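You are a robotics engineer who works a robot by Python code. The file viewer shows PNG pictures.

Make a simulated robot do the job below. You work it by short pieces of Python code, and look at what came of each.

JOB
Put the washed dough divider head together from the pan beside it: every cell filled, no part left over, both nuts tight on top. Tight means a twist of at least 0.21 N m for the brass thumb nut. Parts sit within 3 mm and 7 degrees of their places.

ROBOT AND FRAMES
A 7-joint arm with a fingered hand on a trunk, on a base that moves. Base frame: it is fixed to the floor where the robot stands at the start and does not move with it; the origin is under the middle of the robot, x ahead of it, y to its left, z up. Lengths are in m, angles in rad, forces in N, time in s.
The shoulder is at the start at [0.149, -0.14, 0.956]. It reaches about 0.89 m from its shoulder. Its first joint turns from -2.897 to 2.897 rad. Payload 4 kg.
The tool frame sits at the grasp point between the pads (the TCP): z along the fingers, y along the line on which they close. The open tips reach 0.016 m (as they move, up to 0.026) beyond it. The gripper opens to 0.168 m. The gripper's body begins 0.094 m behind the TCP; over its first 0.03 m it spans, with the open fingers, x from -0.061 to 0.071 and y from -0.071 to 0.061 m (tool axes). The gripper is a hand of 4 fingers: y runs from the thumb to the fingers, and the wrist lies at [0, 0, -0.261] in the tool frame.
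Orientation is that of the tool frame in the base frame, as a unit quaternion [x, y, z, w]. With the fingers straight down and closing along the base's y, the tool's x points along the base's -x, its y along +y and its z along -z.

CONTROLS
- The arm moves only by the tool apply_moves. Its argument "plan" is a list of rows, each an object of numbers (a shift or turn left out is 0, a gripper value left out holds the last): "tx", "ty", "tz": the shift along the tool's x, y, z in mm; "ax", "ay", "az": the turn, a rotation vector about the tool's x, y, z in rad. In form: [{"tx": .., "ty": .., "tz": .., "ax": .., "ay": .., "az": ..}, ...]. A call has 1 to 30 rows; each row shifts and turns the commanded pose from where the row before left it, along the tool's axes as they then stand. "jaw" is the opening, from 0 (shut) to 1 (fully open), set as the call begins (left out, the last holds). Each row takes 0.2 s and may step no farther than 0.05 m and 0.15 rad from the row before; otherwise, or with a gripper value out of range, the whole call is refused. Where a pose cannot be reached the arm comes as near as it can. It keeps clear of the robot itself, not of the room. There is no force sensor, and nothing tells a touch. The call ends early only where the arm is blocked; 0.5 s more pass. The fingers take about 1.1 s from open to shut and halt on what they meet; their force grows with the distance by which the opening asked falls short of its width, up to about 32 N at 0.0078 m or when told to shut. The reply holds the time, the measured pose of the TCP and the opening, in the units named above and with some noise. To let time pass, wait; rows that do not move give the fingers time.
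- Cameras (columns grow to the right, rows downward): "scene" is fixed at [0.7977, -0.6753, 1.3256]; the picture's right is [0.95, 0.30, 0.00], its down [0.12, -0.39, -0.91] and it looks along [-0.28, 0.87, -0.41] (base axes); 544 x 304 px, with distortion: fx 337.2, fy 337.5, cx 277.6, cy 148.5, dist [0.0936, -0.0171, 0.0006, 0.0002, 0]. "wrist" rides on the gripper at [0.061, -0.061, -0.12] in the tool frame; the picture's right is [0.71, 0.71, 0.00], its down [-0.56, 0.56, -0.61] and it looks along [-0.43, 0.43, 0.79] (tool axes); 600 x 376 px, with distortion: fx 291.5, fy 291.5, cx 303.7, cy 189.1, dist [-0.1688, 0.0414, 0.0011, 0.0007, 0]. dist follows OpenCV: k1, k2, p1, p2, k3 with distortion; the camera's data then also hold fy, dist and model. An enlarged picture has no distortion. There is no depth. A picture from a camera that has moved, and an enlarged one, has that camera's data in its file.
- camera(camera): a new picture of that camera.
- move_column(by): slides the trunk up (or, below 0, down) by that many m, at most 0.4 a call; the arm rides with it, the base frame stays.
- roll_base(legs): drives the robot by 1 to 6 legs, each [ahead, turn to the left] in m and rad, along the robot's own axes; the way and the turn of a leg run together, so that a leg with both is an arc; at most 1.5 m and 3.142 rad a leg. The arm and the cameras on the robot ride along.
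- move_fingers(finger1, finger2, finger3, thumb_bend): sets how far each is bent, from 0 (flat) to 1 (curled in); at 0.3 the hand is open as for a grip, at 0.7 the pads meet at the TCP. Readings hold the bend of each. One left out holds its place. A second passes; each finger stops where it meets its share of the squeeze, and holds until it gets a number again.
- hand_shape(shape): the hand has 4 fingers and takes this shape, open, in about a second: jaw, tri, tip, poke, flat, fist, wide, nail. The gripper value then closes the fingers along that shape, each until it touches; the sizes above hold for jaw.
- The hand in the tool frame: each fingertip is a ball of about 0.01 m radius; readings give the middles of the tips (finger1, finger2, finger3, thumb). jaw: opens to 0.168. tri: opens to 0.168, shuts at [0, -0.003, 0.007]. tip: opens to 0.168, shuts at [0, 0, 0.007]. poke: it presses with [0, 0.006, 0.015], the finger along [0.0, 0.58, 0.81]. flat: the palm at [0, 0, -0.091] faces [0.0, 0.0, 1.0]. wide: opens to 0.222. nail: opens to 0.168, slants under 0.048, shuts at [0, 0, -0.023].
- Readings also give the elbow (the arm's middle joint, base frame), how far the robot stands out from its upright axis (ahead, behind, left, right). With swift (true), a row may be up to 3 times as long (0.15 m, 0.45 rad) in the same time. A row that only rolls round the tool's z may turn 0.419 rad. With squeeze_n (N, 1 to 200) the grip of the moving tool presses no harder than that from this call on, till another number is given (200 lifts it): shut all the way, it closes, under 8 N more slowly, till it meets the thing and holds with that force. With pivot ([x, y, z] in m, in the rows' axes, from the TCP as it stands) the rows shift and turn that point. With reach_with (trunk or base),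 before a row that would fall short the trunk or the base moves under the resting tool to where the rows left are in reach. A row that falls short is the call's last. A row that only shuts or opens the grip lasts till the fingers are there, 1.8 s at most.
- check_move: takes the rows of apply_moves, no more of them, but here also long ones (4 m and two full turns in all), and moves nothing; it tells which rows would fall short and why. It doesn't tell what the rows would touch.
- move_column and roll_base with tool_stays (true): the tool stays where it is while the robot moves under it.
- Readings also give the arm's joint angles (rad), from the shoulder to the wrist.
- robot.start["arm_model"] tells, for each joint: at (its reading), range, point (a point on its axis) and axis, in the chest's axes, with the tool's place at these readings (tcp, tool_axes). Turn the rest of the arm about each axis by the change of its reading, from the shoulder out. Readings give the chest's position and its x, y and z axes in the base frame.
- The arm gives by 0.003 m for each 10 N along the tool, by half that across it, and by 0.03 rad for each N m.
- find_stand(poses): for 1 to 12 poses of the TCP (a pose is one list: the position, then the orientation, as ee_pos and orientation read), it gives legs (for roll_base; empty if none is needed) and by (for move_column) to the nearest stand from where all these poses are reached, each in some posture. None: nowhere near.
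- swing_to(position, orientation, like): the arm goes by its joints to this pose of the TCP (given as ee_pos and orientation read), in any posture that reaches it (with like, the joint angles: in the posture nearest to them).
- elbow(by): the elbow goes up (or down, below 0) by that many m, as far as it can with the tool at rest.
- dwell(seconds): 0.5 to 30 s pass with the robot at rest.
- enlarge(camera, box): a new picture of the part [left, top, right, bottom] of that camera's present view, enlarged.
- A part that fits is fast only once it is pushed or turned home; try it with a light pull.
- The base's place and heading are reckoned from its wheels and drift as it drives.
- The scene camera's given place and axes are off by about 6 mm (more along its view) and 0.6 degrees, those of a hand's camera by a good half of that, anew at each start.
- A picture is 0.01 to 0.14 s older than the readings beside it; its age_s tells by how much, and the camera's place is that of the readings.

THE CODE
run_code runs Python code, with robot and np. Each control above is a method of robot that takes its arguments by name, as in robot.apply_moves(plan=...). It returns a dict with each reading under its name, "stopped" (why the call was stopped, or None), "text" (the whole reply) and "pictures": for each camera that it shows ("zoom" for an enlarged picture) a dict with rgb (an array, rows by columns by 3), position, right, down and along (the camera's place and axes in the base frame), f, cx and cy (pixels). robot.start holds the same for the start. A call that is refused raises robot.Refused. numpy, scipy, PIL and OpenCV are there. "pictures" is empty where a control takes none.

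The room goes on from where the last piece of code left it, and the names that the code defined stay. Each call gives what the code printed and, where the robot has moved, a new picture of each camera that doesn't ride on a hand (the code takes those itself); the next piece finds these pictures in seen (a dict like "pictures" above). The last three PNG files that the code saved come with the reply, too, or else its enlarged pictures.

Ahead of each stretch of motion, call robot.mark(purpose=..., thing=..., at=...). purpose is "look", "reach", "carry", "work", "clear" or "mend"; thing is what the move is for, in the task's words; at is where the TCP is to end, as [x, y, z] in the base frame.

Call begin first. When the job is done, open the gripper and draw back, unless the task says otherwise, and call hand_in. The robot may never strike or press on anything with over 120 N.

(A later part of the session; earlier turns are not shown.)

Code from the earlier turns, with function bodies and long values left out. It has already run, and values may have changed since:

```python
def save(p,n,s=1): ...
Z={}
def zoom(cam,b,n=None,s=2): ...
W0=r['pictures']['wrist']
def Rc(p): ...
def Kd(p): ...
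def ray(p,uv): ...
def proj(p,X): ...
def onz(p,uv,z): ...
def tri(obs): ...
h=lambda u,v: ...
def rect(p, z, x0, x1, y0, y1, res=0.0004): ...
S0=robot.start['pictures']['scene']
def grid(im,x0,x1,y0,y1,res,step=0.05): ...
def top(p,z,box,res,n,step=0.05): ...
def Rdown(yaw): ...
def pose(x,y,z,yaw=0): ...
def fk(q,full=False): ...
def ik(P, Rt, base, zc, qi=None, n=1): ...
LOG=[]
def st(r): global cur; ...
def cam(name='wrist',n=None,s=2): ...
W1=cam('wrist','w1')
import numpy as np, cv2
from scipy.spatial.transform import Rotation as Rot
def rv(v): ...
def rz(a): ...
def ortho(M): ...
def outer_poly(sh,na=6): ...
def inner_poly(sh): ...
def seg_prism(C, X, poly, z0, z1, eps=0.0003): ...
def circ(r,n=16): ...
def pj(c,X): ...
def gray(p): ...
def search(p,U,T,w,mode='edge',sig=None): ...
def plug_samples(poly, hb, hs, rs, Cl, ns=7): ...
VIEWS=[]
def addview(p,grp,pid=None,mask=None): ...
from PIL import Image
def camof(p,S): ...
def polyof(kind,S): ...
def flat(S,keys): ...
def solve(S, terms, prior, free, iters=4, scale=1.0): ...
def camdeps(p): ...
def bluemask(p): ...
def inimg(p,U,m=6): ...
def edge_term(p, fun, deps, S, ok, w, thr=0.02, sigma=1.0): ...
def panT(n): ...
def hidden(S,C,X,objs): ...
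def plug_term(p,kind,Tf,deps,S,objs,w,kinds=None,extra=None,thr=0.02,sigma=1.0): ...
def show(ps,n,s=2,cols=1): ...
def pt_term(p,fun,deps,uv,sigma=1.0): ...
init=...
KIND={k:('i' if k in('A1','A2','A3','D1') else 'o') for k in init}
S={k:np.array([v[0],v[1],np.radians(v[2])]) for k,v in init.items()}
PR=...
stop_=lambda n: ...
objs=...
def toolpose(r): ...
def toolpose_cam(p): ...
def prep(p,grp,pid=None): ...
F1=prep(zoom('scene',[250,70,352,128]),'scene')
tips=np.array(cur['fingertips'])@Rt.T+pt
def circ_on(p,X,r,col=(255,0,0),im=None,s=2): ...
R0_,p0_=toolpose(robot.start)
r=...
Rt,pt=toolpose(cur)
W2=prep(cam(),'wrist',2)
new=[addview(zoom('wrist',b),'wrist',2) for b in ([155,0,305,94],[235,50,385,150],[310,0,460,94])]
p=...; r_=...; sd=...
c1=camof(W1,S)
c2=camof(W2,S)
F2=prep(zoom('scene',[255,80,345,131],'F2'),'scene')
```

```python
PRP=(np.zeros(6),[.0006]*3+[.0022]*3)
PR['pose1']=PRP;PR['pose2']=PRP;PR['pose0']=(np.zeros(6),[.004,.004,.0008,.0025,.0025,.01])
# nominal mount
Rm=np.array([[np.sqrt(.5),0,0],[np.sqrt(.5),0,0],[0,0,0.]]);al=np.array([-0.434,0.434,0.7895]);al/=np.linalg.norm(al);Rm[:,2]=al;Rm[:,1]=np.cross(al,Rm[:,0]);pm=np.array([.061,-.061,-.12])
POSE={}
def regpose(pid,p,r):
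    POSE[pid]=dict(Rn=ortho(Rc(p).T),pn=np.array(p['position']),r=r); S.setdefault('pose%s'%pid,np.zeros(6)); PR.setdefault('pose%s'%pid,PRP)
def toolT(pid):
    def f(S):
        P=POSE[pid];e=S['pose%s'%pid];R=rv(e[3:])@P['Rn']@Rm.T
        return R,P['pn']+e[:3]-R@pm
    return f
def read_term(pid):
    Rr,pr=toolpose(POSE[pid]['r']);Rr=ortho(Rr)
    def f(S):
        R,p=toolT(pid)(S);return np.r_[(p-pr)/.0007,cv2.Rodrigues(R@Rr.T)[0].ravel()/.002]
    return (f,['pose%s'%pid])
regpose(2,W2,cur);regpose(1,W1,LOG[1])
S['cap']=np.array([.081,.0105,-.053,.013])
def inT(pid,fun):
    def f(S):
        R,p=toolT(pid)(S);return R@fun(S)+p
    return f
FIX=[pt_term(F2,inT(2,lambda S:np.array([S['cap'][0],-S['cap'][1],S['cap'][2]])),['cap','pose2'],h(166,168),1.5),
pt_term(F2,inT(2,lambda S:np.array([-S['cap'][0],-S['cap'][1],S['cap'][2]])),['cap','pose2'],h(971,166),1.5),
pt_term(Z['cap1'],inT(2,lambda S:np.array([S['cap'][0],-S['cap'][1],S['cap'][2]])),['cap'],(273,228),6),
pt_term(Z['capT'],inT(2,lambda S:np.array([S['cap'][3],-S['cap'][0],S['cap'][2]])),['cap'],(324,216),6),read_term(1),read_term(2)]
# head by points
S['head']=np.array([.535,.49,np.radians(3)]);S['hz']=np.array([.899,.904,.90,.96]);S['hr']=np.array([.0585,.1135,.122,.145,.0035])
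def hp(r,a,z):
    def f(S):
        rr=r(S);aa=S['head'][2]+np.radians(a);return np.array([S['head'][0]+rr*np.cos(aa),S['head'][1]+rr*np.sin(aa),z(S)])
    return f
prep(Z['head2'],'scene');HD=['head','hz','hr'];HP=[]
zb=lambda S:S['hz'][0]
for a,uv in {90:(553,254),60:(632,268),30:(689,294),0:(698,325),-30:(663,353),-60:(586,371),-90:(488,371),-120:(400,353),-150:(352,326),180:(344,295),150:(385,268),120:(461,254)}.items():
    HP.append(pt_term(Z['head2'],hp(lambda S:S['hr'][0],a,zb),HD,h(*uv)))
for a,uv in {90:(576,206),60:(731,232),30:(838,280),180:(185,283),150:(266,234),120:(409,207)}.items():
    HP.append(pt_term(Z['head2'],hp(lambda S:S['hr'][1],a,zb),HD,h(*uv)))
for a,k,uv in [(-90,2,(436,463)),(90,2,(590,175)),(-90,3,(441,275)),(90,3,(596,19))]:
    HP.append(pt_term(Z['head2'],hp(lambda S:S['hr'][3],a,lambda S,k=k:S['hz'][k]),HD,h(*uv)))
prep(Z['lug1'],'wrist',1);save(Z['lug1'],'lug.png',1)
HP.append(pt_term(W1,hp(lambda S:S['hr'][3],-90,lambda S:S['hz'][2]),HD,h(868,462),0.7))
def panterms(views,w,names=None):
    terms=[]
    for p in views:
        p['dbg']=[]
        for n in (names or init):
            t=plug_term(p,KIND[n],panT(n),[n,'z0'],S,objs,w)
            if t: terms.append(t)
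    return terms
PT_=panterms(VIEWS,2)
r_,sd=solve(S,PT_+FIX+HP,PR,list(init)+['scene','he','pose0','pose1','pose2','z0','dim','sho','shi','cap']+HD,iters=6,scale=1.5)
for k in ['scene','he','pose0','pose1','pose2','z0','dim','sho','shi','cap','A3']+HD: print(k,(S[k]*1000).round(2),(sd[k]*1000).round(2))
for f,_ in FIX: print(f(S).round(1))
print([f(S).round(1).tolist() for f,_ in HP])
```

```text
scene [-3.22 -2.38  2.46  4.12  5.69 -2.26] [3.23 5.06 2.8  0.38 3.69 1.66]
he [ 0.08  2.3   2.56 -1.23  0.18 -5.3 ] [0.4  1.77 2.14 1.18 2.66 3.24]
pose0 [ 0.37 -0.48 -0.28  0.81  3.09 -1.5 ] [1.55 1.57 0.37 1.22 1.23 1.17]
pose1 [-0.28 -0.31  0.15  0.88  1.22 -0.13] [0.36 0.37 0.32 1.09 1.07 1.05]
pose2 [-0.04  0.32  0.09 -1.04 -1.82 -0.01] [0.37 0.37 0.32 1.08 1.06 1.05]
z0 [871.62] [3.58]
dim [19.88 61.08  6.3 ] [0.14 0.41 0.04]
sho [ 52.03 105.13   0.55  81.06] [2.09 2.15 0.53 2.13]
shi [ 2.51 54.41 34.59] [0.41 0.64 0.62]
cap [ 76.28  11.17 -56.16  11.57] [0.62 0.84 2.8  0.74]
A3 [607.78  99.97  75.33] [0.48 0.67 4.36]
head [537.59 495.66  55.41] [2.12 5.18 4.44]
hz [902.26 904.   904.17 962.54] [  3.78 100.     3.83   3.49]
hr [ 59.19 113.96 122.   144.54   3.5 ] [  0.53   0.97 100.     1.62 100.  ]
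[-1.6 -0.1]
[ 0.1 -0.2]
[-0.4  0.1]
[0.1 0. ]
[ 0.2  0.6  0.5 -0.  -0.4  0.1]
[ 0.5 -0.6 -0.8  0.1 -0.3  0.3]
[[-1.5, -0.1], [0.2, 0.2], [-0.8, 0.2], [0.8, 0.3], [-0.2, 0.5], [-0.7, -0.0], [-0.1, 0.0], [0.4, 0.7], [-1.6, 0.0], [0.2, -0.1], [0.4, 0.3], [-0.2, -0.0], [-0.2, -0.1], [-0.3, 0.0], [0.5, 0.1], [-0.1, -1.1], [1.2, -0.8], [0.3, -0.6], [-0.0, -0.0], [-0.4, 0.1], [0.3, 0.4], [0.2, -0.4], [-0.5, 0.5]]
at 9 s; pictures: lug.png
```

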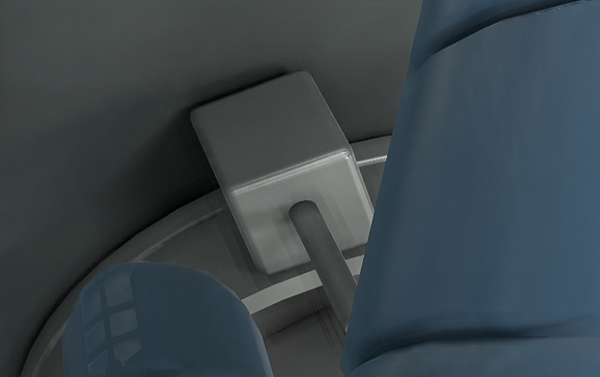

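```python
src3=r'''
from scipy.spatial.transform import Slerp
def dense(wps,rad):
    P=[np.array(w,float) for w in wps];out=[P[0]]
    for i in range(1,len(P)-1):
        a,b,c=P[i-1],P[i],P[i+1];la,lc=np.linalg.norm(b-a),np.linalg.norm(c-b)
        r=rad[i-1] if np.ndim(rad) else rad
        ra=min(r,la*(0.999 if i==1 else .5));rc=min(r,lc*(0.999 if i==len(P)-2 else .5))
        s=b+(a-b)*ra/la;e=b+(c-b)*rc/lc;t=np.linspace(0,1,30)[:,None]
        out+=list((1-t)**2*s+2*t*(1-t)*b+t*t*e)
    out.append(P[-1]);out=np.array(out);L=np.r_[0,np.cumsum(np.linalg.norm(np.diff(out,axis=0),axis=1))]
    s=np.linspace(0,L[-1],400);return np.c_[[np.interp(s,L,out[:,k]) for k in range(3)]].T,s
def path(wps,R1=None,rad=0.04,vmax=0.046,acc=0.016,v0=0.004,v1=0.003,rot=(0.,1.),wmax=0.14):
    p0,Ra=CMD;R1=Ra if R1 is None else R1
    X,s=dense([p0]+list(wps),rad);L=s[-1]
    w=(R1*Ra.inv()).as_rotvec() if not isinstance(R1,tuple) else R1[0]
    a,b=rot
    if a>1 or b>1 or b<0: a,b=a/1000/L,(1+b/1000/L if b<=0 else b/1000/L)   # mm from the start / from the end
    u=np.clip((s/L-a)/(b-a),0,1);fr=0.5*u+0.5*u*u*(3-2*u)
    v=np.minimum(vmax,np.minimum(np.sqrt(v0**2+2*acc*s),np.sqrt(v1**2+2*acc*(L-s))))
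    dT=np.maximum(np.diff(s)/(.5*(v[1:]+v[:-1])),np.diff(fr)*np.linalg.norm(w)/wmax)
    T=np.r_[0,np.cumsum(dT)];n=max(1,int(np.ceil(T[-1]-1e-6)));tt=np.linspace(0,T[-1],n+1)[1:]
    return [(np.array([np.interp(t,T,X[:,k]) for k in range(3)]),Rot.from_rotvec(w*np.interp(t,T,fr))*Ra) for t in tt]
def rows_of(ps,start=None):
    p,R=start or CMD;rows=[]
    for q,Q in ps:
        t=R.inv().apply(q-p)*1000;a=(R.inv()*Q).as_rotvec()
        rows.append(dict(tx=float(t[0]),ty=float(t[1]),tz=float(t[2]),ax=float(a[0]),ay=float(a[1]),az=float(a[2])));p,R=q,Q
    return rows
def run(ps,jaw=None,check=True,**kw):
    global CMD
    rows=rows_of(ps)
    if check:
        t=robot.check_move(plan=rows)['text']
        if 'short' in t and 'no row' not in t.lower() and 'none' not in t.lower(): print('CHECK',t); raise RuntimeError('reach')
    if jaw is not None: kw['jaw']=float(jaw)
    r=robot.apply_moves(plan=rows,**kw);CMD=ps[-1];st(r)
    print('   rows',len(rows),'read-cmd mm',((np.array(r['ee_pos'])-CMD[0])*1000).round(1),'mrad',((Rot.from_quat(r['orientation'])*CMD[1].inv()).as_rotvec()*1000).round(1))
    if r['stopped']: raise RuntimeError('stopped: %s'%r['text'])
    return r
def grip(jaw,**kw):
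    r=robot.apply_moves(plan=[{}],jaw=float(jaw),**kw);st(r);print('   tips',(np.array(r['fingertips'])*1000).round(1).tolist());return r
def mark(pu,th,at): robot.mark(purpose=pu,thing=th,at=[round(float(a),4) for a in at])
'''
open('/workdir/runs/start0/mot.py','w').write(src3); exec(src3)
R2,p2=toolT(2)(S);print(p2,(Rot.from_matrix(R2)*Rot.from_quat([0,1,0,0]).inv()).as_euler('xyz',degrees=True))
CMD=(p2,Rdown(np.radians(18.66)))
tgt=np.r_[S['A3'][:2],0.965]
ps=path([np.r_[tgt[:2],1.01],tgt],Rdown(S['A3'][2]),vmax=0.03)
print(len(ps));print(robot.check_move(plan=rows_of(ps))['text'])
```

```text
[0.62084325 0.0669045  1.074964  ] [ 0.11145239 -0.0545483  18.682069  ]
6
every row is in reach
fingertips at the last pose, as now bent (base frame): [[0.515, 0.093, 0.958], [0.601, 0.193, 0.958], [0.701, 0.107, 0.958], [0.615, 0.007, 0.958]]
at 9 s; pictures: scene
```

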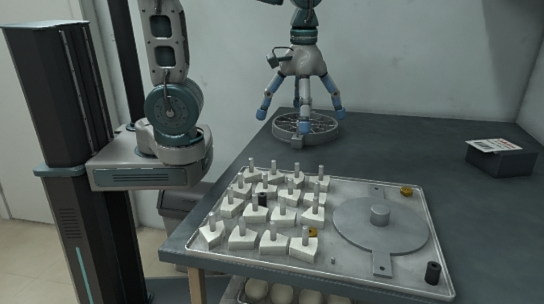

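```python
def run(ps,jaw=None,check=True,**kw):
    global CMD
    rows=rows_of(ps)
    if check:
        t=robot.check_move(plan=rows)['text']
        if 'every row is in reach' not in t: print('CHECK',t); raise RuntimeError('reach')
    if jaw is not None: kw['jaw']=float(jaw)
    r=robot.apply_moves(plan=rows,**kw);CMD=ps[-1];st(r)
    print('   rows',len(rows),'read-cmd mm',((np.array(r['ee_pos'])-CMD[0])*1000).round(1),'mrad',((Rot.from_quat(r['orientation'])*CMD[1].inv()).as_rotvec()*1000).round(1))
    if r['stopped']: raise RuntimeError('stopped: %s'%r['text'])
    return r
tgt=np.r_[S['A3'][:2],0.966]
mark('reach','inner plug',np.r_[tgt[:2],0.928])
r=run(path([np.r_[tgt[:2],1.01],tgt],Rdown(S['A3'][2]),vmax=0.03),jaw=0.028/0.168)
print(r['pictures'].keys(),r['fingertips'],r['bend'])
W3=prep(cam('wrist','w'),'wrist',3);regpose(3,W3,r)
def zbox(camname,X,wpx):
    p=S0 if camname=='scene' else cam('wrist')
    H,W=p['rgb'].shape[:2];u=pj(camof(prep(p,camname,'x'),S),np.atleast_2d(X))[0];hpx=wpx*H/W
    l=float(np.clip(u[0]-wpx/2,0,W-wpx));t=float(np.clip(u[1]-hpx/2,0,H-hpx))
    return [int(round(l)),int(round(t)),int(round(l+wpx)),int(round(t+hpx))]
F3=prep(zoom('scene',zbox('scene',tgt+[0,0,-0.01],110)),'scene')
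Rt,pt=toolpose(cur);tips=np.array(cur['fingertips'])@Rt.T+pt
Image.fromarray(circ_on(F3,tips,0.01)).save('a.png')
```

```text
t 10.3 stop None pos [0.6069 0.1011 0.9677] rpy [0.24 0.34 4.01] w 0.0578 q [ 0.96 -1.13 -0.04  2.24 -0.01  0.94 -1.15] zc 1.103
   rows 6 read-cmd mm [-0.9  1.1  1.7] mrad [ 3.8  6.1 -5.3]
dict_keys([]) [[0.042, 0.0005, 0.0069], [-0.0001, 0.0414, 0.0069], [-0.042, 0.0001, 0.0071], [-0.0005, -0.0373, 0.0073]] [0.54, 0.54, 0.54, 0.57]
at 11 s; pictures: scene, w.png, a.png
```

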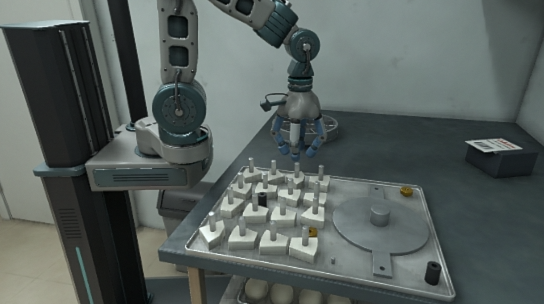

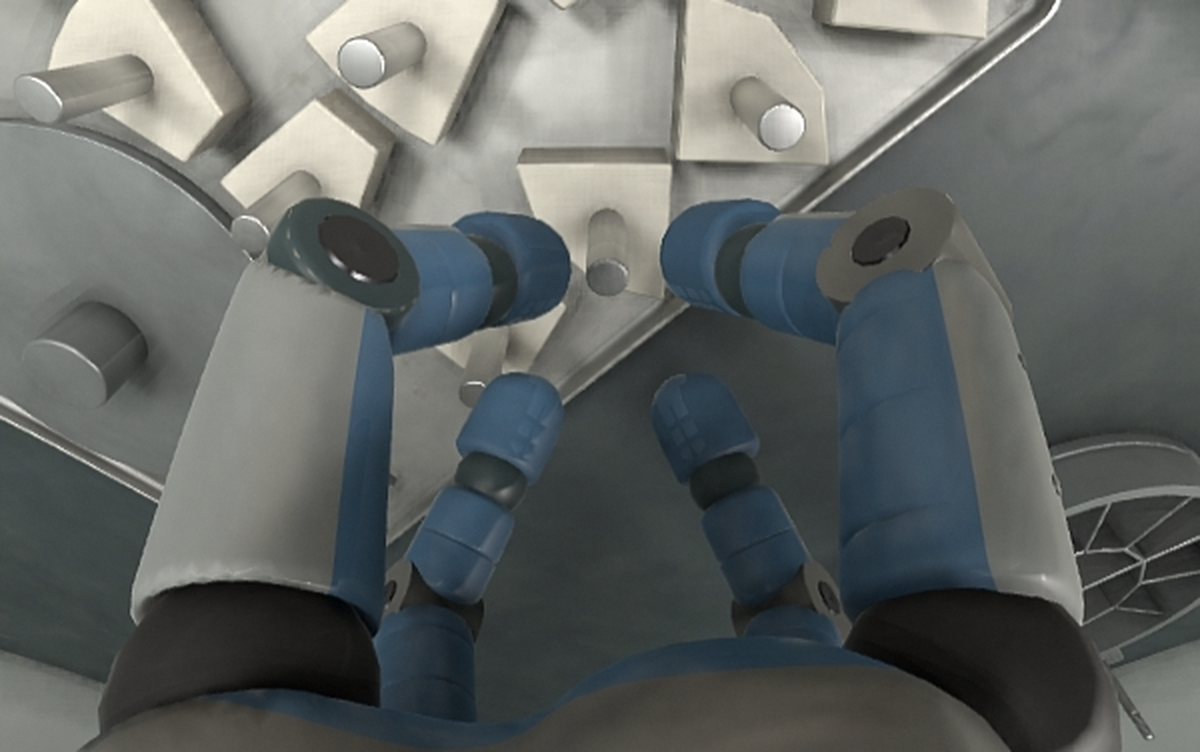

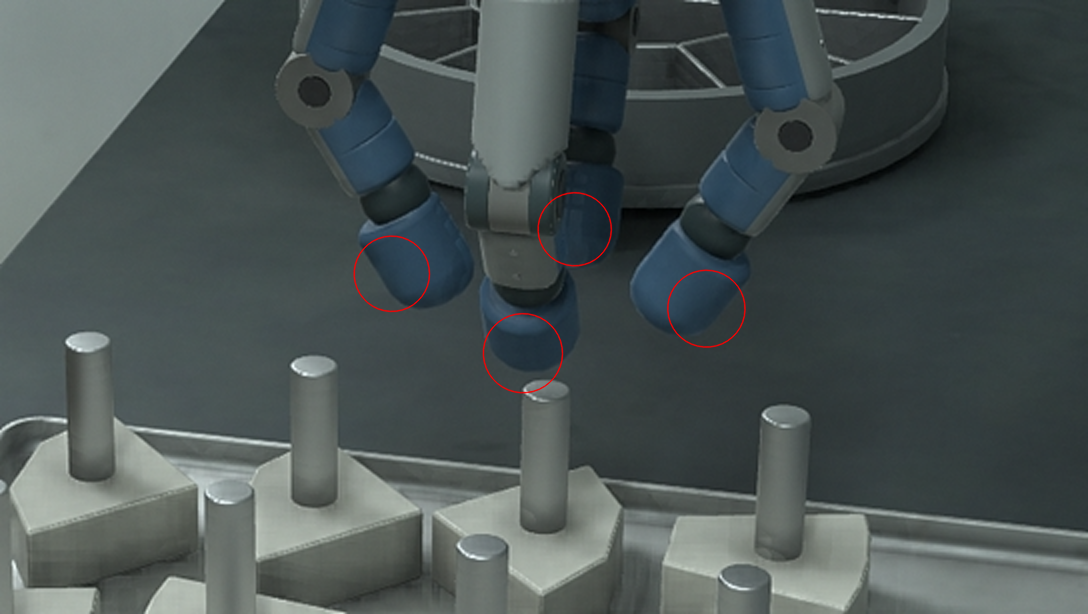

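```python
r=st(robot.dwell(seconds=0.5));print(r['fingertips'],r['bend'])
W3=prep(cam('wrist','w'),'wrist',3);regpose(3,W3,r)
F3=prep(zoom('scene',zbox('scene',tgt+[0,0,-0.005],110)),'scene')
Rt,pt=toolpose(cur);tips=np.array(cur['fingertips'])@Rt.T+pt
Image.fromarray(circ_on(F3,tips,0.01)).save('a.png')
V3=[prep(zoom('wrist',b),'wrist',3) for b in ([0,0,250,157],[200,0,450,157],[450,200,600,340])]
save(V3[2],'b.png')
```

```text
t 11.2 stop None pos [0.6071 0.1007 0.9678] rpy [0.13 0.34 4.24] w 0.0272 q [ 0.96 -1.13 -0.04  2.24 -0.01  0.94 -1.15] zc 1.103
[[0.0102, -0.0003, -0.0005], [0.0004, 0.0111, -0.0005], [-0.0106, -0.0002, -0.0001], [-0.0005, -0.013, 0.0011]] [0.71, 0.71, 0.71, 0.65]
at 11 s; pictures: scene, w.png, a.png, b.png
```

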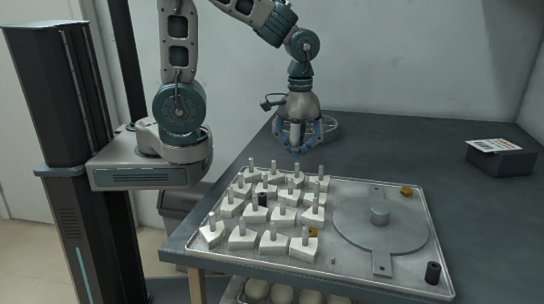

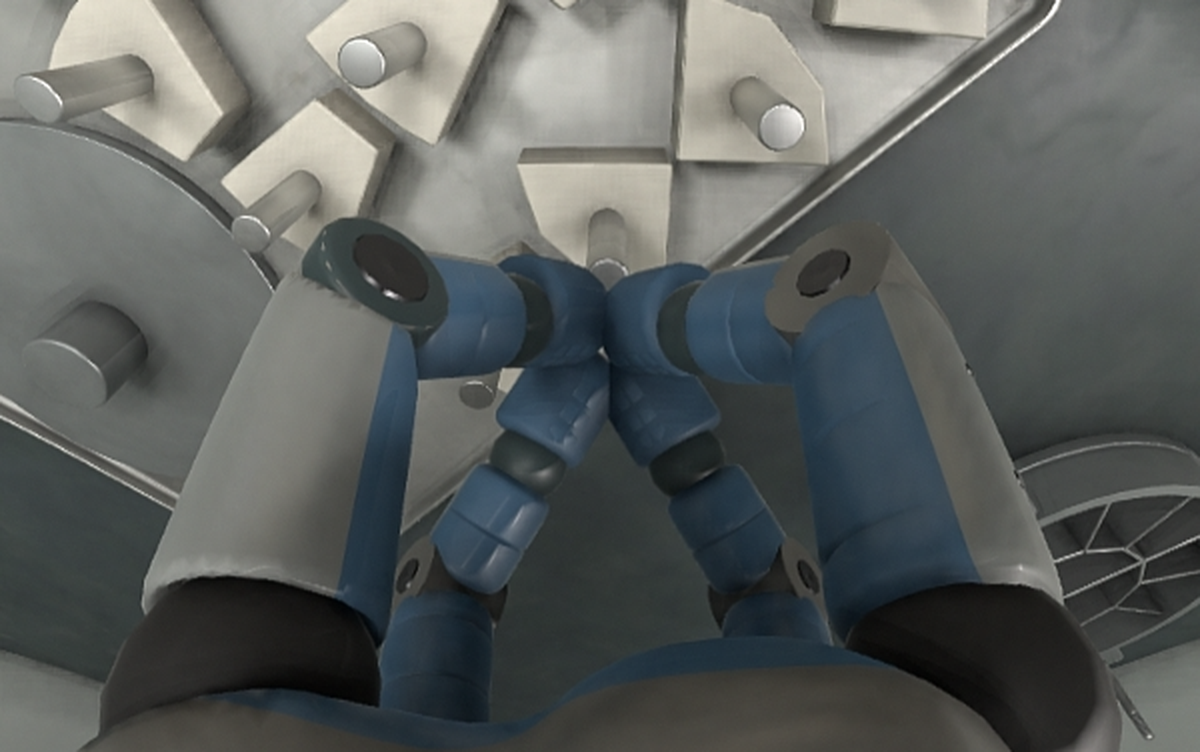

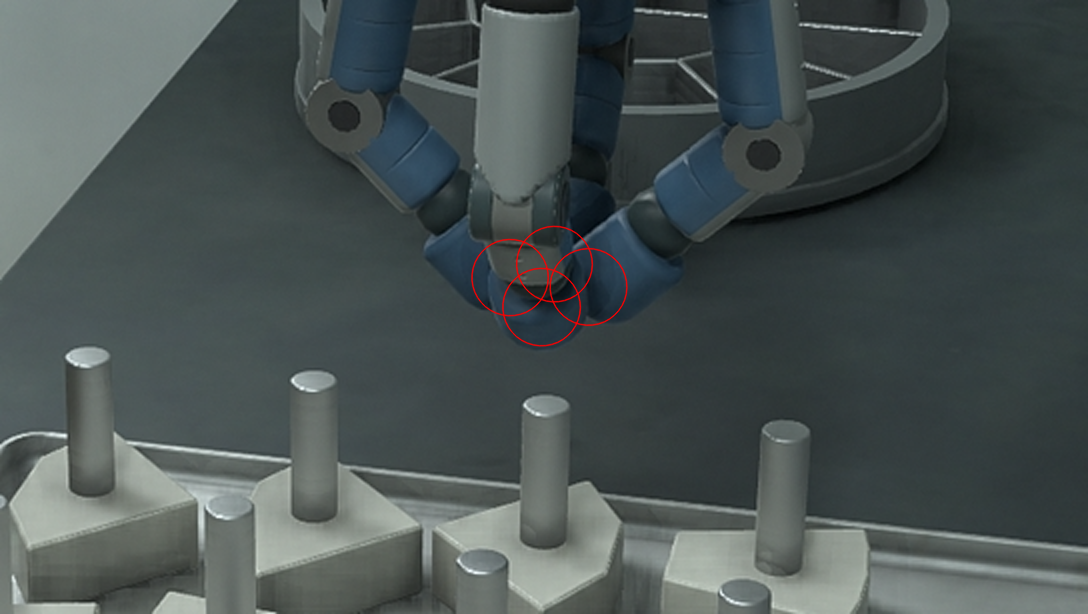

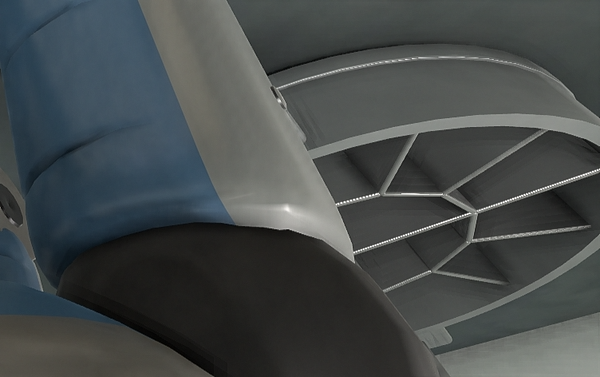

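```python
print(cur['text'])
r=grip(0.045/0.168);print(r['bend'])
r=st(robot.dwell(seconds=0.5));print(r['fingertips'],r['bend'])
p=cam('wrist','w')
F=prep(zoom('scene',zbox('scene',tgt+[0,0,-0.005],110)),'scene')
Rt,pt=toolpose(cur);tips=np.array(cur['fingertips'])@Rt.T+pt
Image.fromarray(circ_on(F,tips,0.01)).save('a.png')
```

```text
time: 11.2
ee_pos: [0.6071, 0.1007, 0.9678]
orientation: [-0.037, 0.999, 0.001, -0.003]
gripper_width: 0.0272
shape: jaw
bend: [0.71, 0.71, 0.71, 0.65]
fingertips: [[0.0102, -0.0003, -0.0005], [0.0004, 0.0111, -0.0005], [-0.0106, -0.0002, -0.0001], [-0.0005, -0.013, 0.0011]]
joint angles: [0.963, -1.126, -0.04, 2.239, -0.009, 0.944, -1.148]
elbow: [0.3866, -0.0197, 1.3671]
trunk travel left (down, up): [-0.587, 0.003]
robot x, y, heading: [0.1732, 0.0469, 0.331]
stands out: [0.497, 0.255, 0.267, 0.267]
chest position: [0.1744, 0.0483, 1.1035]
chest axes: [[0.9473, 0.3202, 0.0], [-0.3202, 0.9473, 0.0], [0.0, 0.0, 1.0]]
t 11.9 stop None pos [0.6071 0.1007 0.9678] rpy [0.13 0.34 4.24] w 0.0435 q [ 0.96 -1.13 -0.04  2.24 -0.01  0.94 -1.15] zc 1.103
   tips [[31.3, -0.3, 7.0], [0.6, 31.7, 6.3], [-32.0, 0.8, 7.1], [-0.5, -32.0, 6.9]]
[0.59, 0.59, 0.59, 0.6]
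t 12.4 stop None pos [0.6071 0.1007 0.9678] rpy [0.13 0.34 4.24] w 0.0439 q [ 0.96 -1.13 -0.04  2.24 -0.01  0.94 -1.15] zc 1.103
[[0.0313, -0.0003, 0.007], [0.0006, 0.0317, 0.0063], [-0.032, 0.0008, 0.0071], [-0.0005, -0.032, 0.0069]] [0.59, 0.59, 0.59, 0.6]
at 12 s; pictures: scene, w.png, a.png
```

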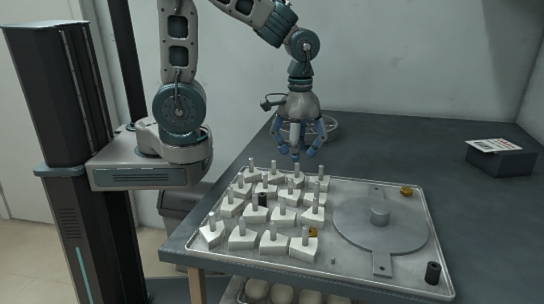

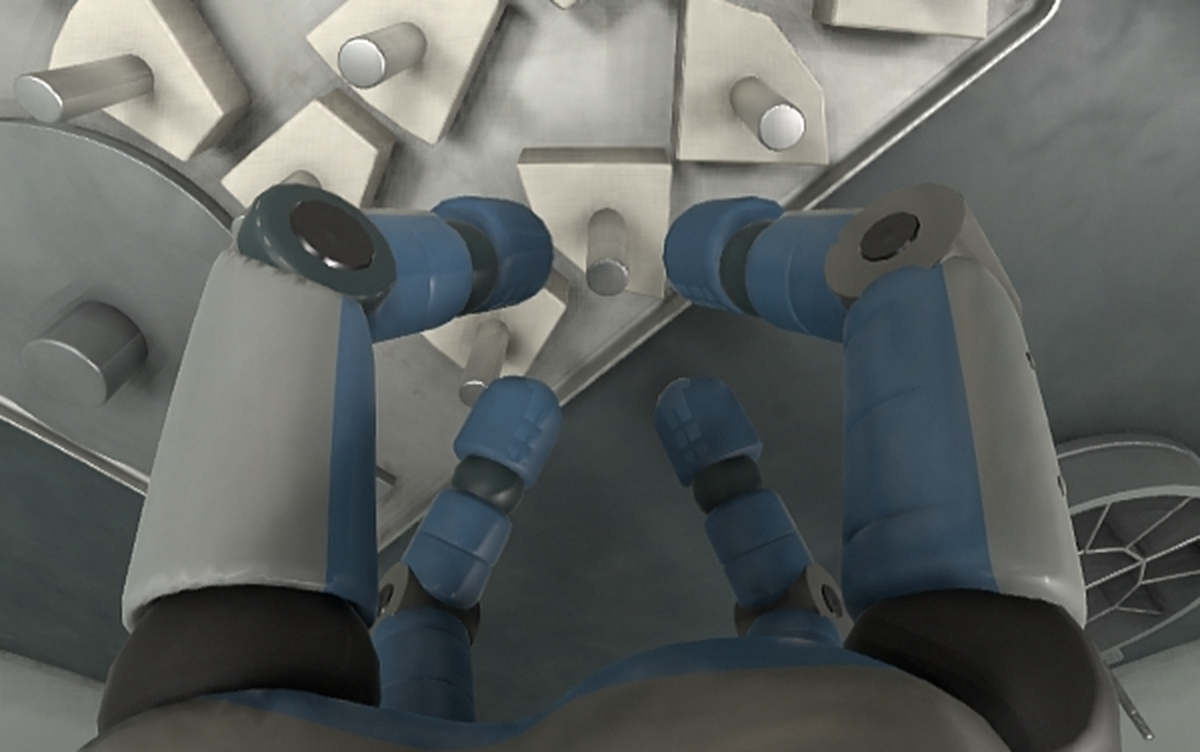

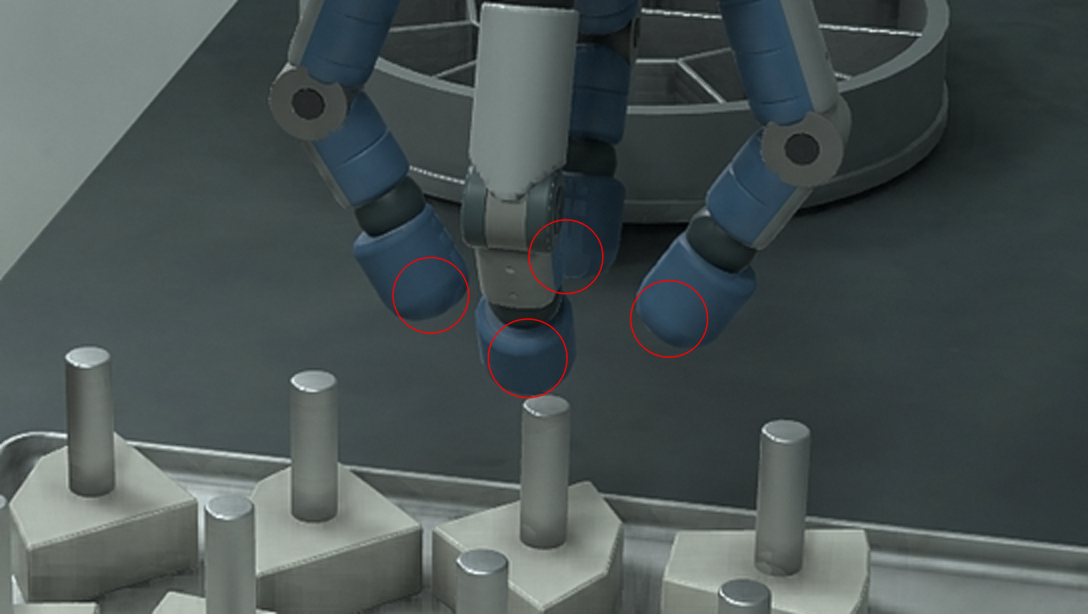

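```python
def mkmask(polys):
    m=np.zeros((752,1200),np.uint8)
    for P in polys: cv2.fillPoly(m,[np.array(P,np.int32)],1)
    return m[::2,::2]>0
M45=mkmask([[(60,752),(115,600),(225,230),(270,175),(430,200),(480,188),(560,225),(570,400),(540,480),(500,640),(720,640),(680,480),(650,400),(655,225),(720,188),(850,200),(900,175),(970,185),(1030,300),(1095,600),(1130,752)],[(60,752),(200,680),(560,690),(620,635),(800,625),(1100,690),(1130,752)]])
KW,DW=Kd(W0)
def setmask(p,M):
    H,W=p['rgb'].shape[:2]
    if 'dist' in p: m=M.copy()
    else:
        u,v=np.meshgrid(np.arange(W),np.arange(H));X=np.c_[((u-p['cx'])/p['f']).ravel(),((v-p['cy'])/p['f']).ravel(),np.ones(u.size)]
        U=pj((np.eye(3),np.zeros(3),KW[0,0],KW[1,1],KW[0,2],KW[1,2],DW),X).round().astype(int)
        m=M[np.clip(U[:,1],0,375),np.clip(U[:,0],0,599)].reshape(H,W)
    p['mask']=m|bluemask(p);return p
V3=[setmask(prep(zoom('wrist',b),'wrist',3),M45) for b in ([0,0,250,157],[200,0,450,157],[450,200,600,340])]
regpose(3,V3[0],cur)
for w in (8,5,3):
    r_,sd=solve(S,panterms(V3[:2],w)+[read_term(3)],{**PR,'pose3':(np.zeros(6),[.002]*3+[.005]*3)},['pose3'],iters=2,scale=w/3)
print((S['pose3']*1000).round(2),np.median(np.abs(r_)))
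PT3=panterms(V3[:2],2)
S['cap3']=np.array([.065,-.04])
FIX+=[read_term(3),pt_term(F,inT(3,lambda S:np.array([S['cap3'][0],-S['cap'][1],S['cap3'][1]])),['cap','cap3','pose3'],h(307,103),1.5),
pt_term(F,inT(3,lambda S:np.array([-S['cap3'][0],-S['cap'][1],S['cap3'][1]])),['cap','cap3','pose3'],h(801,148),1.5),
pt_term(prep(p,'wrist',3),inT(3,lambda S:np.array([S['cap3'][0],-S['cap'][1],S['cap3'][1]])),['cap','cap3'],h(889,235),1.),
pt_term(p,inT(3,lambda S:np.array([S['cap'][3],-S['cap3'][0],S['cap3'][1]])),['cap','cap3'],h(336,233),1.5)]
for a,uv in {0:(474,212),30:(471,242),60:(431,272),-30:(445,195),-60:(381,194)}.items():
    print(a,[(aa,np.round(np.linalg.norm(pj(camof(V3[2],S),hp(lambda S:S['hr'][0],aa,zb)(S)[None])[0]-uv))) for aa in range(-120,121,30)])
show(V3[:2],'f1')
```

```text
[-0.6  -1.26 -0.1   0.13  0.36 -0.62] 0.39520585860930135
0 [(-120, np.float64(95.0)), (-90, np.float64(163.0)), (-60, np.float64(220.0)), (-30, np.float64(251.0)), (0, np.float64(252.0)), (30, np.float64(227.0)), (60, np.float64(182.0)), (90, np.float64(127.0)), (120, np.float64(72.0))]
30 [(-120, np.float64(103.0)), (-90, np.float64(163.0)), (-60, np.float64(215.0)), (-30, np.float64(243.0)), (0, np.float64(241.0)), (30, np.float64(213.0)), (60, np.float64(166.0)), (90, np.float64(108.0)), (120, np.float64(49.0))]
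60 [(-120, np.float64(94.0)), (-90, np.float64(135.0)), (-60, np.float64(179.0)), (-30, np.float64(202.0)), (0, np.float64(197.0)), (30, np.float64(167.0)), (60, np.float64(118.0)), (90, np.float64(59.0)), (120, np.float64(2.0))]
-30 [(-120, np.float64(64.0)), (-90, np.float64(135.0)), (-60, np.float64(194.0)), (-30, np.float64(228.0)), (0, np.float64(231.0)), (30, np.float64(209.0)), (60, np.float64(168.0)), (90, np.float64(119.0)), (120, np.float64(76.0))]
-60 [(-120, np.float64(1.0)), (-90, np.float64(72.0)), (-60, np.float64(133.0)), (-30, np.float64(169.0)), (0, np.float64(176.0)), (30, np.float64(159.0)), (60, np.float64(128.0)), (90, np.float64(99.0)), (120, np.float64(91.0))]
at 12 s; pictures: f1.png
```

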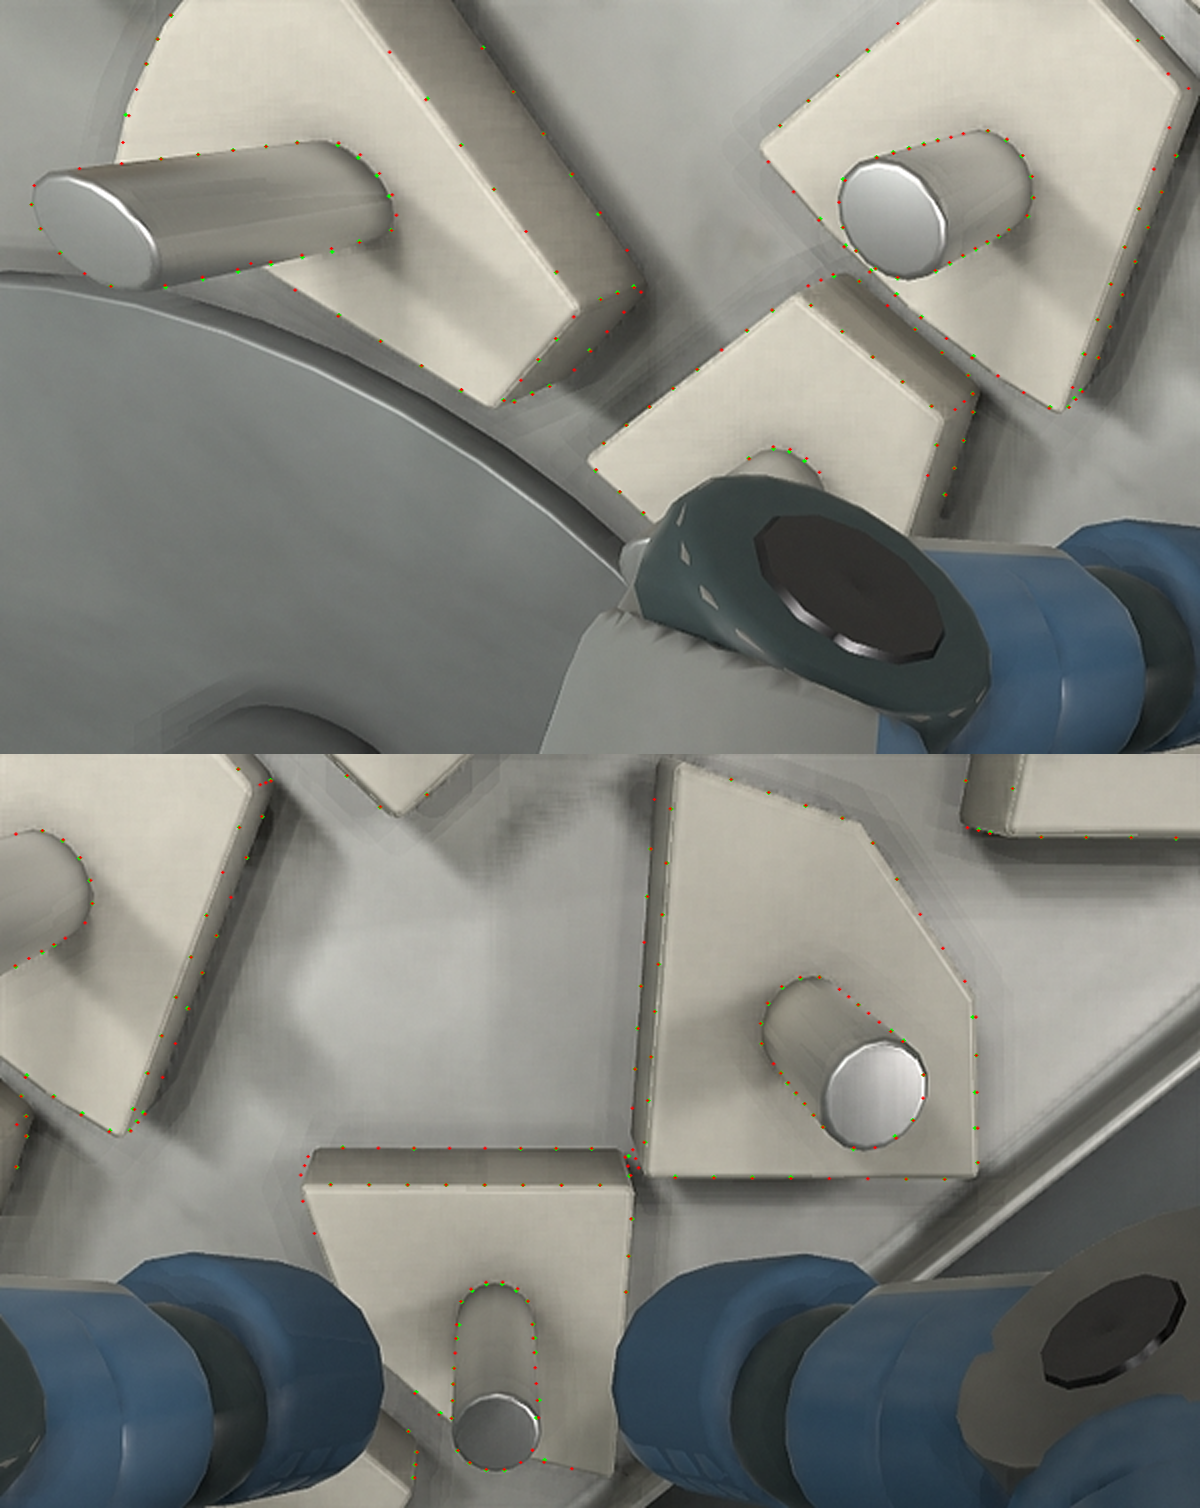

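```python
for a,uv in {180:(474,212),150:(471,242),120:(431,272),-150:(445,195),-120:(381,194)}.items():
    HP.append(pt_term(V3[2],hp(lambda S:S['hr'][0],a,zb),HD,uv,1.5))
ALL=list(init)+['scene','he','pose0','pose1','pose2','pose3','z0','dim','sho','shi','cap','cap3']+HD
r_,sd=solve(S,PT_+PT3+FIX+HP,PR,ALL,iters=6,scale=1.5)
for k in ['scene','he','pose0','pose1','pose2','pose3','z0','dim','sho','shi','cap','cap3','A3']+HD: print(k,(S[k]*1000).round(2),(sd[k]*1000).round(2))
for f,_ in FIX: print(f(S).round(1))
print([f(S).round(1).tolist() for f,_ in HP[-6:]])
def rpy(R): return ((R if isinstance(R,Rot) else Rot.from_matrix(R))*Rot.from_quat([0,1,0,0]).inv()).as_euler('xyz',degrees=True)
R3,p3=toolT(3)(S);print(p3,rpy(R3),CMD[0],rpy(CMD[1]))
```

```text
scene [-3.7  -1.6   2.31  4.24  6.35 -2.07] [2.93 3.22 2.75 0.37 3.46 1.57]
he [-0.16  2.28  2.55 -1.7  -0.17 -4.43] [0.35 1.71 2.13 1.   2.45 3.03]
pose0 [ 0.61  0.19 -0.19  0.44  3.28 -1.13] [1.14 1.18 0.35 1.06 1.11 1.01]
pose1 [-0.25 -0.1   0.23  0.81  1.14  0.16] [0.33 0.33 0.3  1.   0.99 0.88]
pose2 [ 0.01  0.52  0.17 -1.08 -1.81  0.29] [0.33 0.33 0.3  1.01 0.97 0.89]
pose3 [-0.48 -0.76  0.1  -0.99  0.46 -0.56] [0.34 0.33 0.42 0.99 1.04 0.89]
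z0 [872.07] [3.01]
dim [19.87 61.01  6.3 ] [0.09 0.26 0.03]
sho [ 52.12 105.14   0.6   81.12] [1.99 2.   0.51 2.01]
shi [ 2.49 54.3  34.53] [0.37 0.52 0.54]
cap [ 76.21  11.45 -56.35  11.72] [0.43 0.67 2.75 0.58]
cap3 [ 63.39 -50.  ] [0.39 2.78]
A3 [608.07 100.09  74.95] [0.39 0.49 4.12]
head [538.18 495.61  54.52] [1.8  3.37 4.19]
hz [902.72 904.   904.55 962.87] [  3.15 100.     3.19   3.04]
hr [ 59.18 113.83 122.   144.43   3.5 ] [  0.36   0.69 100.     1.26 100.  ]
[-1.9 -0.2]
[-0.1 -0.3]
[ 0.2 -0.3]
[0.8 0.2]
[ 0.2  0.9  0.6 -0.  -0.4  0.3]
[ 0.5 -0.3 -0.7  0.1 -0.3  0.5]
[ 1.7  0.3 -1.5  0.6 -0.2 -0.3]
[-0.2 -0. ]
[0.2 0.4]
[-0.5  0.5]
[-1.  -0.3]
[[-0.5, 0.5], [0.5, 0.4], [-1.3, -0.7], [0.6, -1.1], [-1.3, -0.4], [0.3, -0.2]]
[0.60829204 0.10090401 0.96677663] [0.19285342 0.31509532 4.2064176 ] [0.60778222 0.09997119 0.966     ] [0.         0.         4.31629402]
at 12 s; pictures: none, as the robot has not moved
```

```python
ZG=0.926
g=np.r_[S['A3'][:2]-(p3-CMD[0])[:2]*0.7,ZG]
mark('reach','inner plug',g)
r=run(path([g],vmax=0.02))
r=grip(0,squeeze_n=12);print(r['bend'])
r=st(robot.dwell(seconds=0.5));print(r['fingertips'],r['bend'])
p=cam('wrist','w')
F=prep(zoom('scene',zbox('scene',g+[0,0,-0.005],110)),'scene')
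Rt,pt=toolpose(cur);tips=np.array(cur['fingertips'])@Rt.T+pt
Image.fromarray(circ_on(F,tips,0.01)).save('a.png')
```

```text
t 13.7 stop None pos [0.606  0.0998 0.9285] rpy [0.13 0.34 4.24] w 0.044 q [ 0.96 -1.12  0.04  2.3  -0.01  0.8  -1.15] zc 1.103
   rows 3 read-cmd mm [-1.7  0.4  2.5] mrad [ 1.8  6.1 -1.3]
t 15.4 stop None pos [0.6061 0.0999 0.9284] rpy [0.13 0.34 4.24] w 0.006 q [ 0.96 -1.12  0.04  2.3  -0.01  0.8  -1.15] zc 1.103
   tips [[14.4, 0.3, 7.1], [0.1, 15.4, 7.4], [-13.4, -0.5, 5.5], [0.5, -12.0, 6.8]]
[0.68, 0.67, 0.68, 0.69]
t 15.9 stop None pos [0.606  0.0999 0.9284] rpy [0.13 0.34 4.24] w 0.0053 q [ 0.96 -1.12  0.04  2.3  -0.01  0.8  -1.15] zc 1.103
[[0.013, 0.0001, 0.0063], [0.0005, 0.0136, 0.0082], [-0.0135, -0.0006, 0.0056], [0.0005, -0.012, 0.0068]] [0.68, 0.67, 0.69, 0.69]
at 16 s; pictures: scene, w.png, a.png
```

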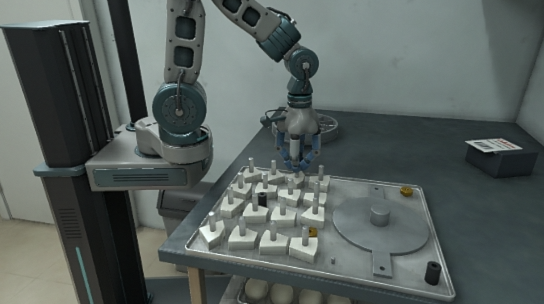

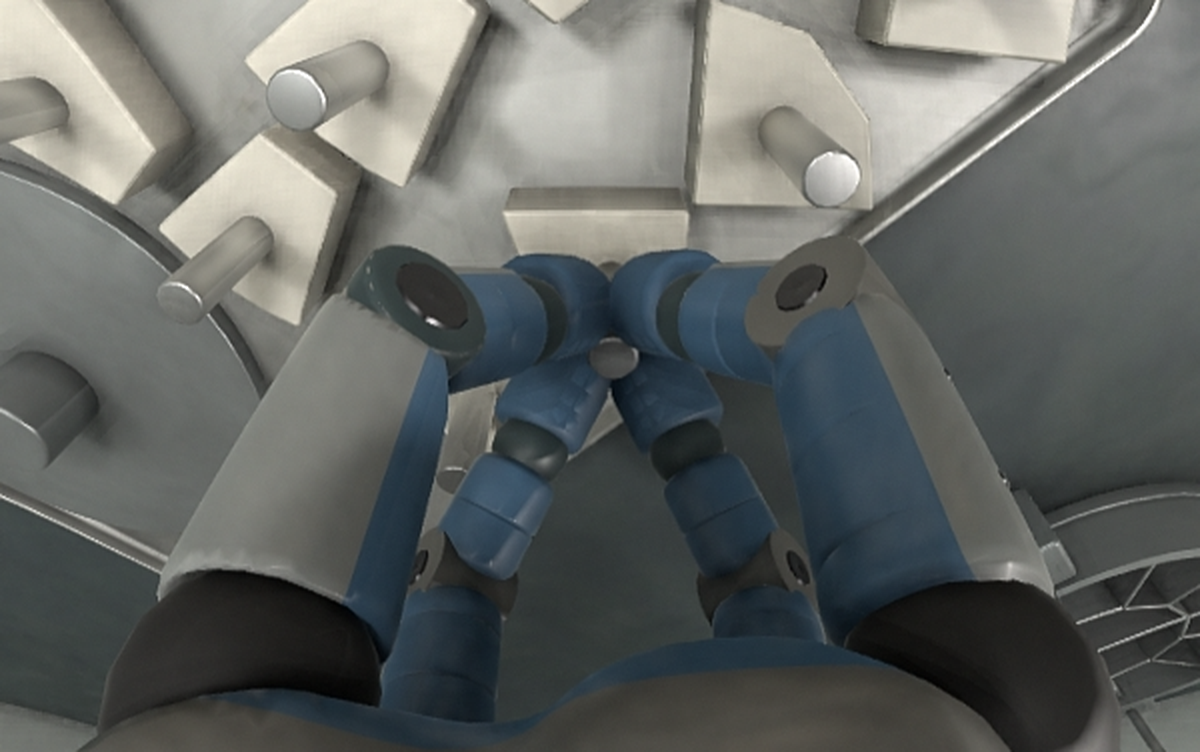

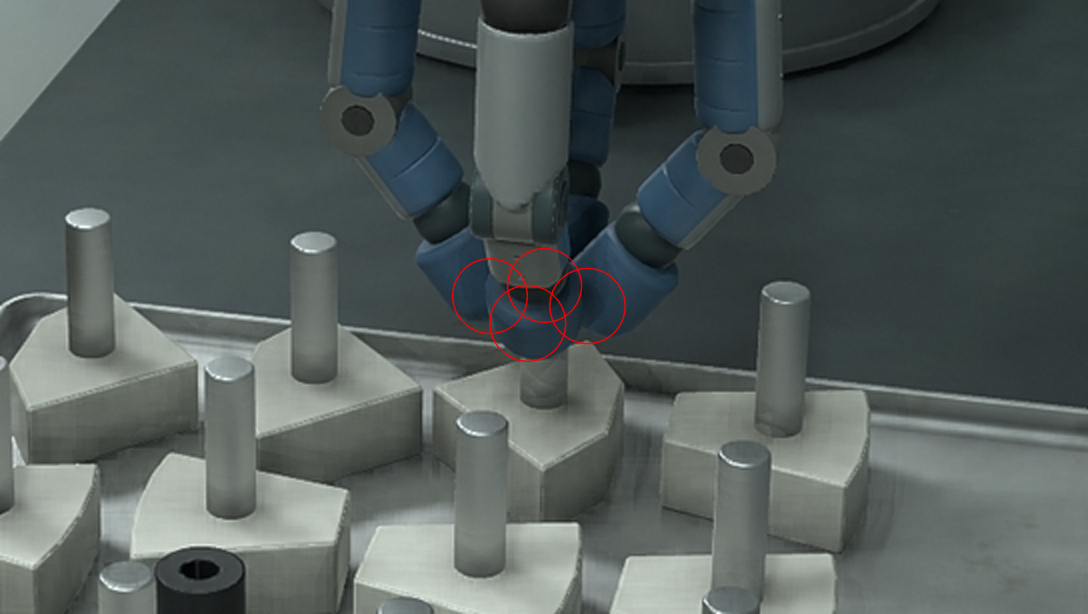

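```python
def cellpose(kind,deg):
    a=S['head'][2]+np.radians(deg); rs=S['shi'][2] if kind=='i' else RSO
    return np.array([S['head'][0]+rs*np.cos(a),S['head'][1]+rs*np.sin(a),a])
RSO=0.088
def wrap(a): return (a+np.pi)%(2*np.pi)-np.pi
c=cellpose('i',45);psi=np.radians(rpy(CMD[1])[2])+wrap(c[2]-S['A3'][2])
p0=CMD[0];hov=np.r_[c[:2],0.970]
mark('carry','inner plug',np.r_[c[:2],0.93])
ps=path([np.r_[p0[:2],0.985],np.r_[p0[:2]+(c[:2]-p0[:2])*0.35,1.032],np.r_[c[:2],1.032],hov],Rdown(psi),rad=[0.035,0.06,0.05],rot=(50,-40))
r=run(ps);print(r['fingertips'])
p=cam('wrist','w')
F=prep(zoom('scene',[258,92,358,148],'a'),'scene')
```

```text
t 19.2 stop None pos [0.5626 0.5218 0.9718] rpy [ 0.35  0.22 48.16] w 0.0053 q [ 0.12 -0.98  0.58  1.36 -0.01  1.2  -1.21] zc 1.103
   rows 14 read-cmd mm [1.4 0.5 1.8] mrad [1.2 7.1 0.2]
[[0.013, 0.0001, 0.0063], [-0.0002, 0.0153, 0.0068], [-0.0135, -0.0006, 0.0056], [-0.0002, -0.0104, 0.007]]
at 19 s; pictures: scene, w.png, a.png
```

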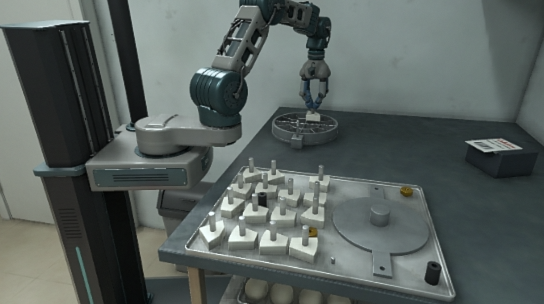

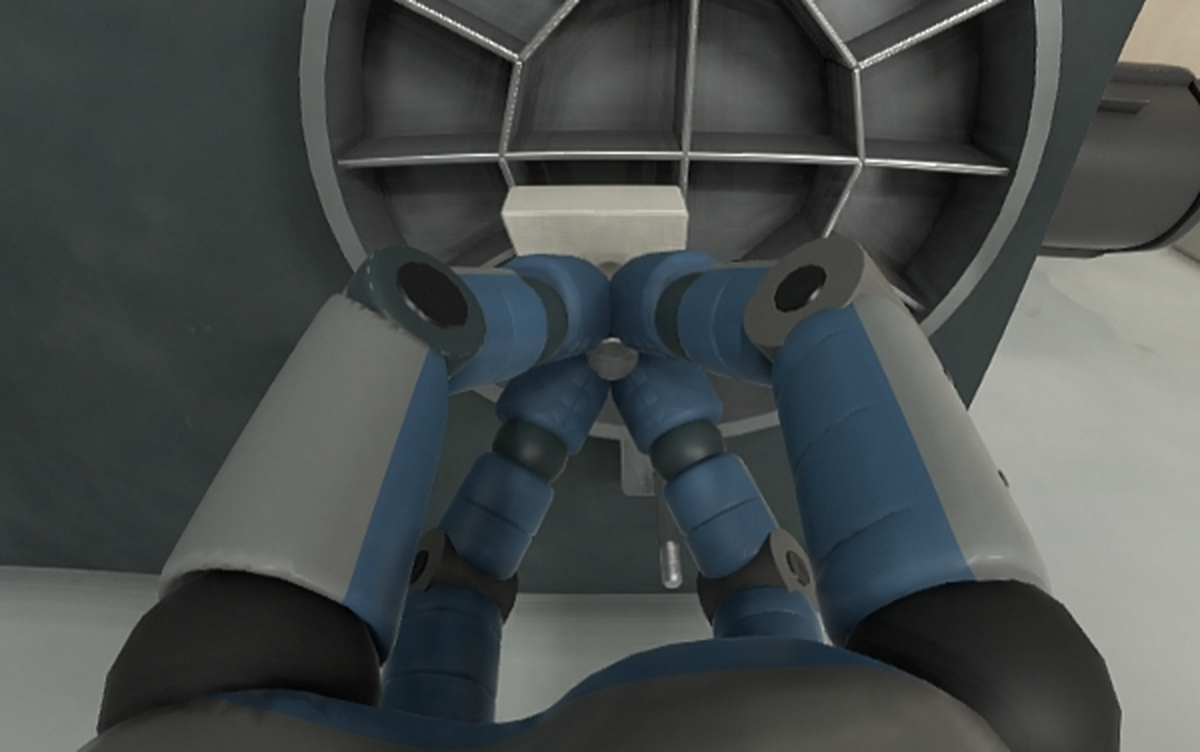

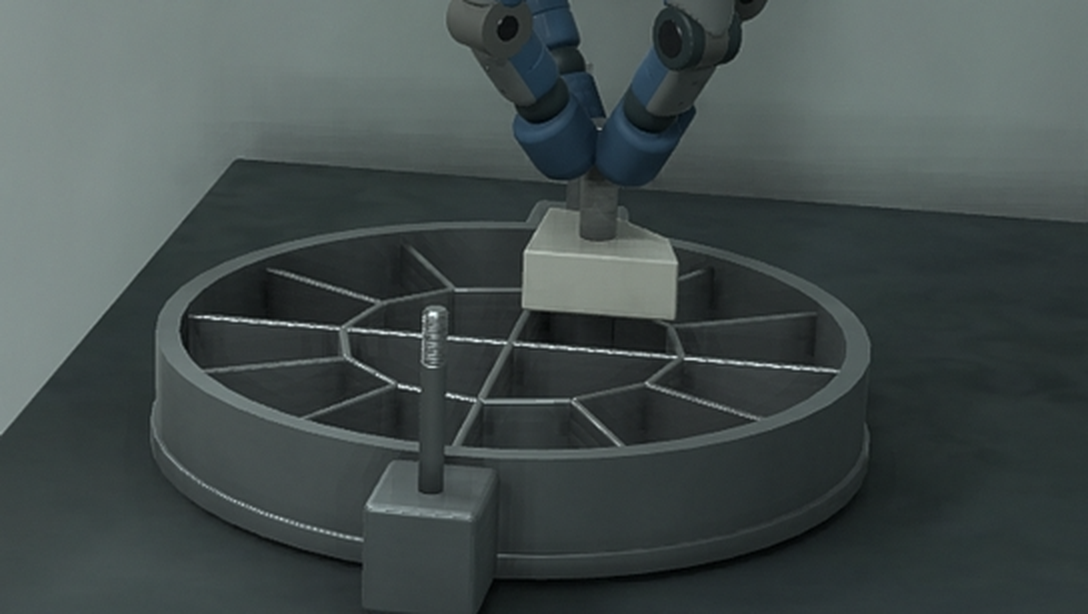

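```python
MG=mkmask([[(100,752),(155,585),(335,290),(360,245),(440,245),(470,262),(500,262),(520,246),(600,252),(620,252),(690,243),(730,255),(780,250),(830,230),(870,245),(940,340),(1060,590),(1130,680),(1130,752)]])
V4=[setmask(prep(zoom('wrist',b),'wrist',4),MG) for b in ([225,30,385,130],[140,0,340,150],[340,0,540,170])]
regpose(4,V4[0],cur);F4=prep(zoom('scene',[262,100,352,151]),'scene')
save(V4[0],'a.png');save(V4[1],'b.png');save(V4[2],'c.png')
```

```text
at 19 s; pictures: a.png, b.png, c.png
```

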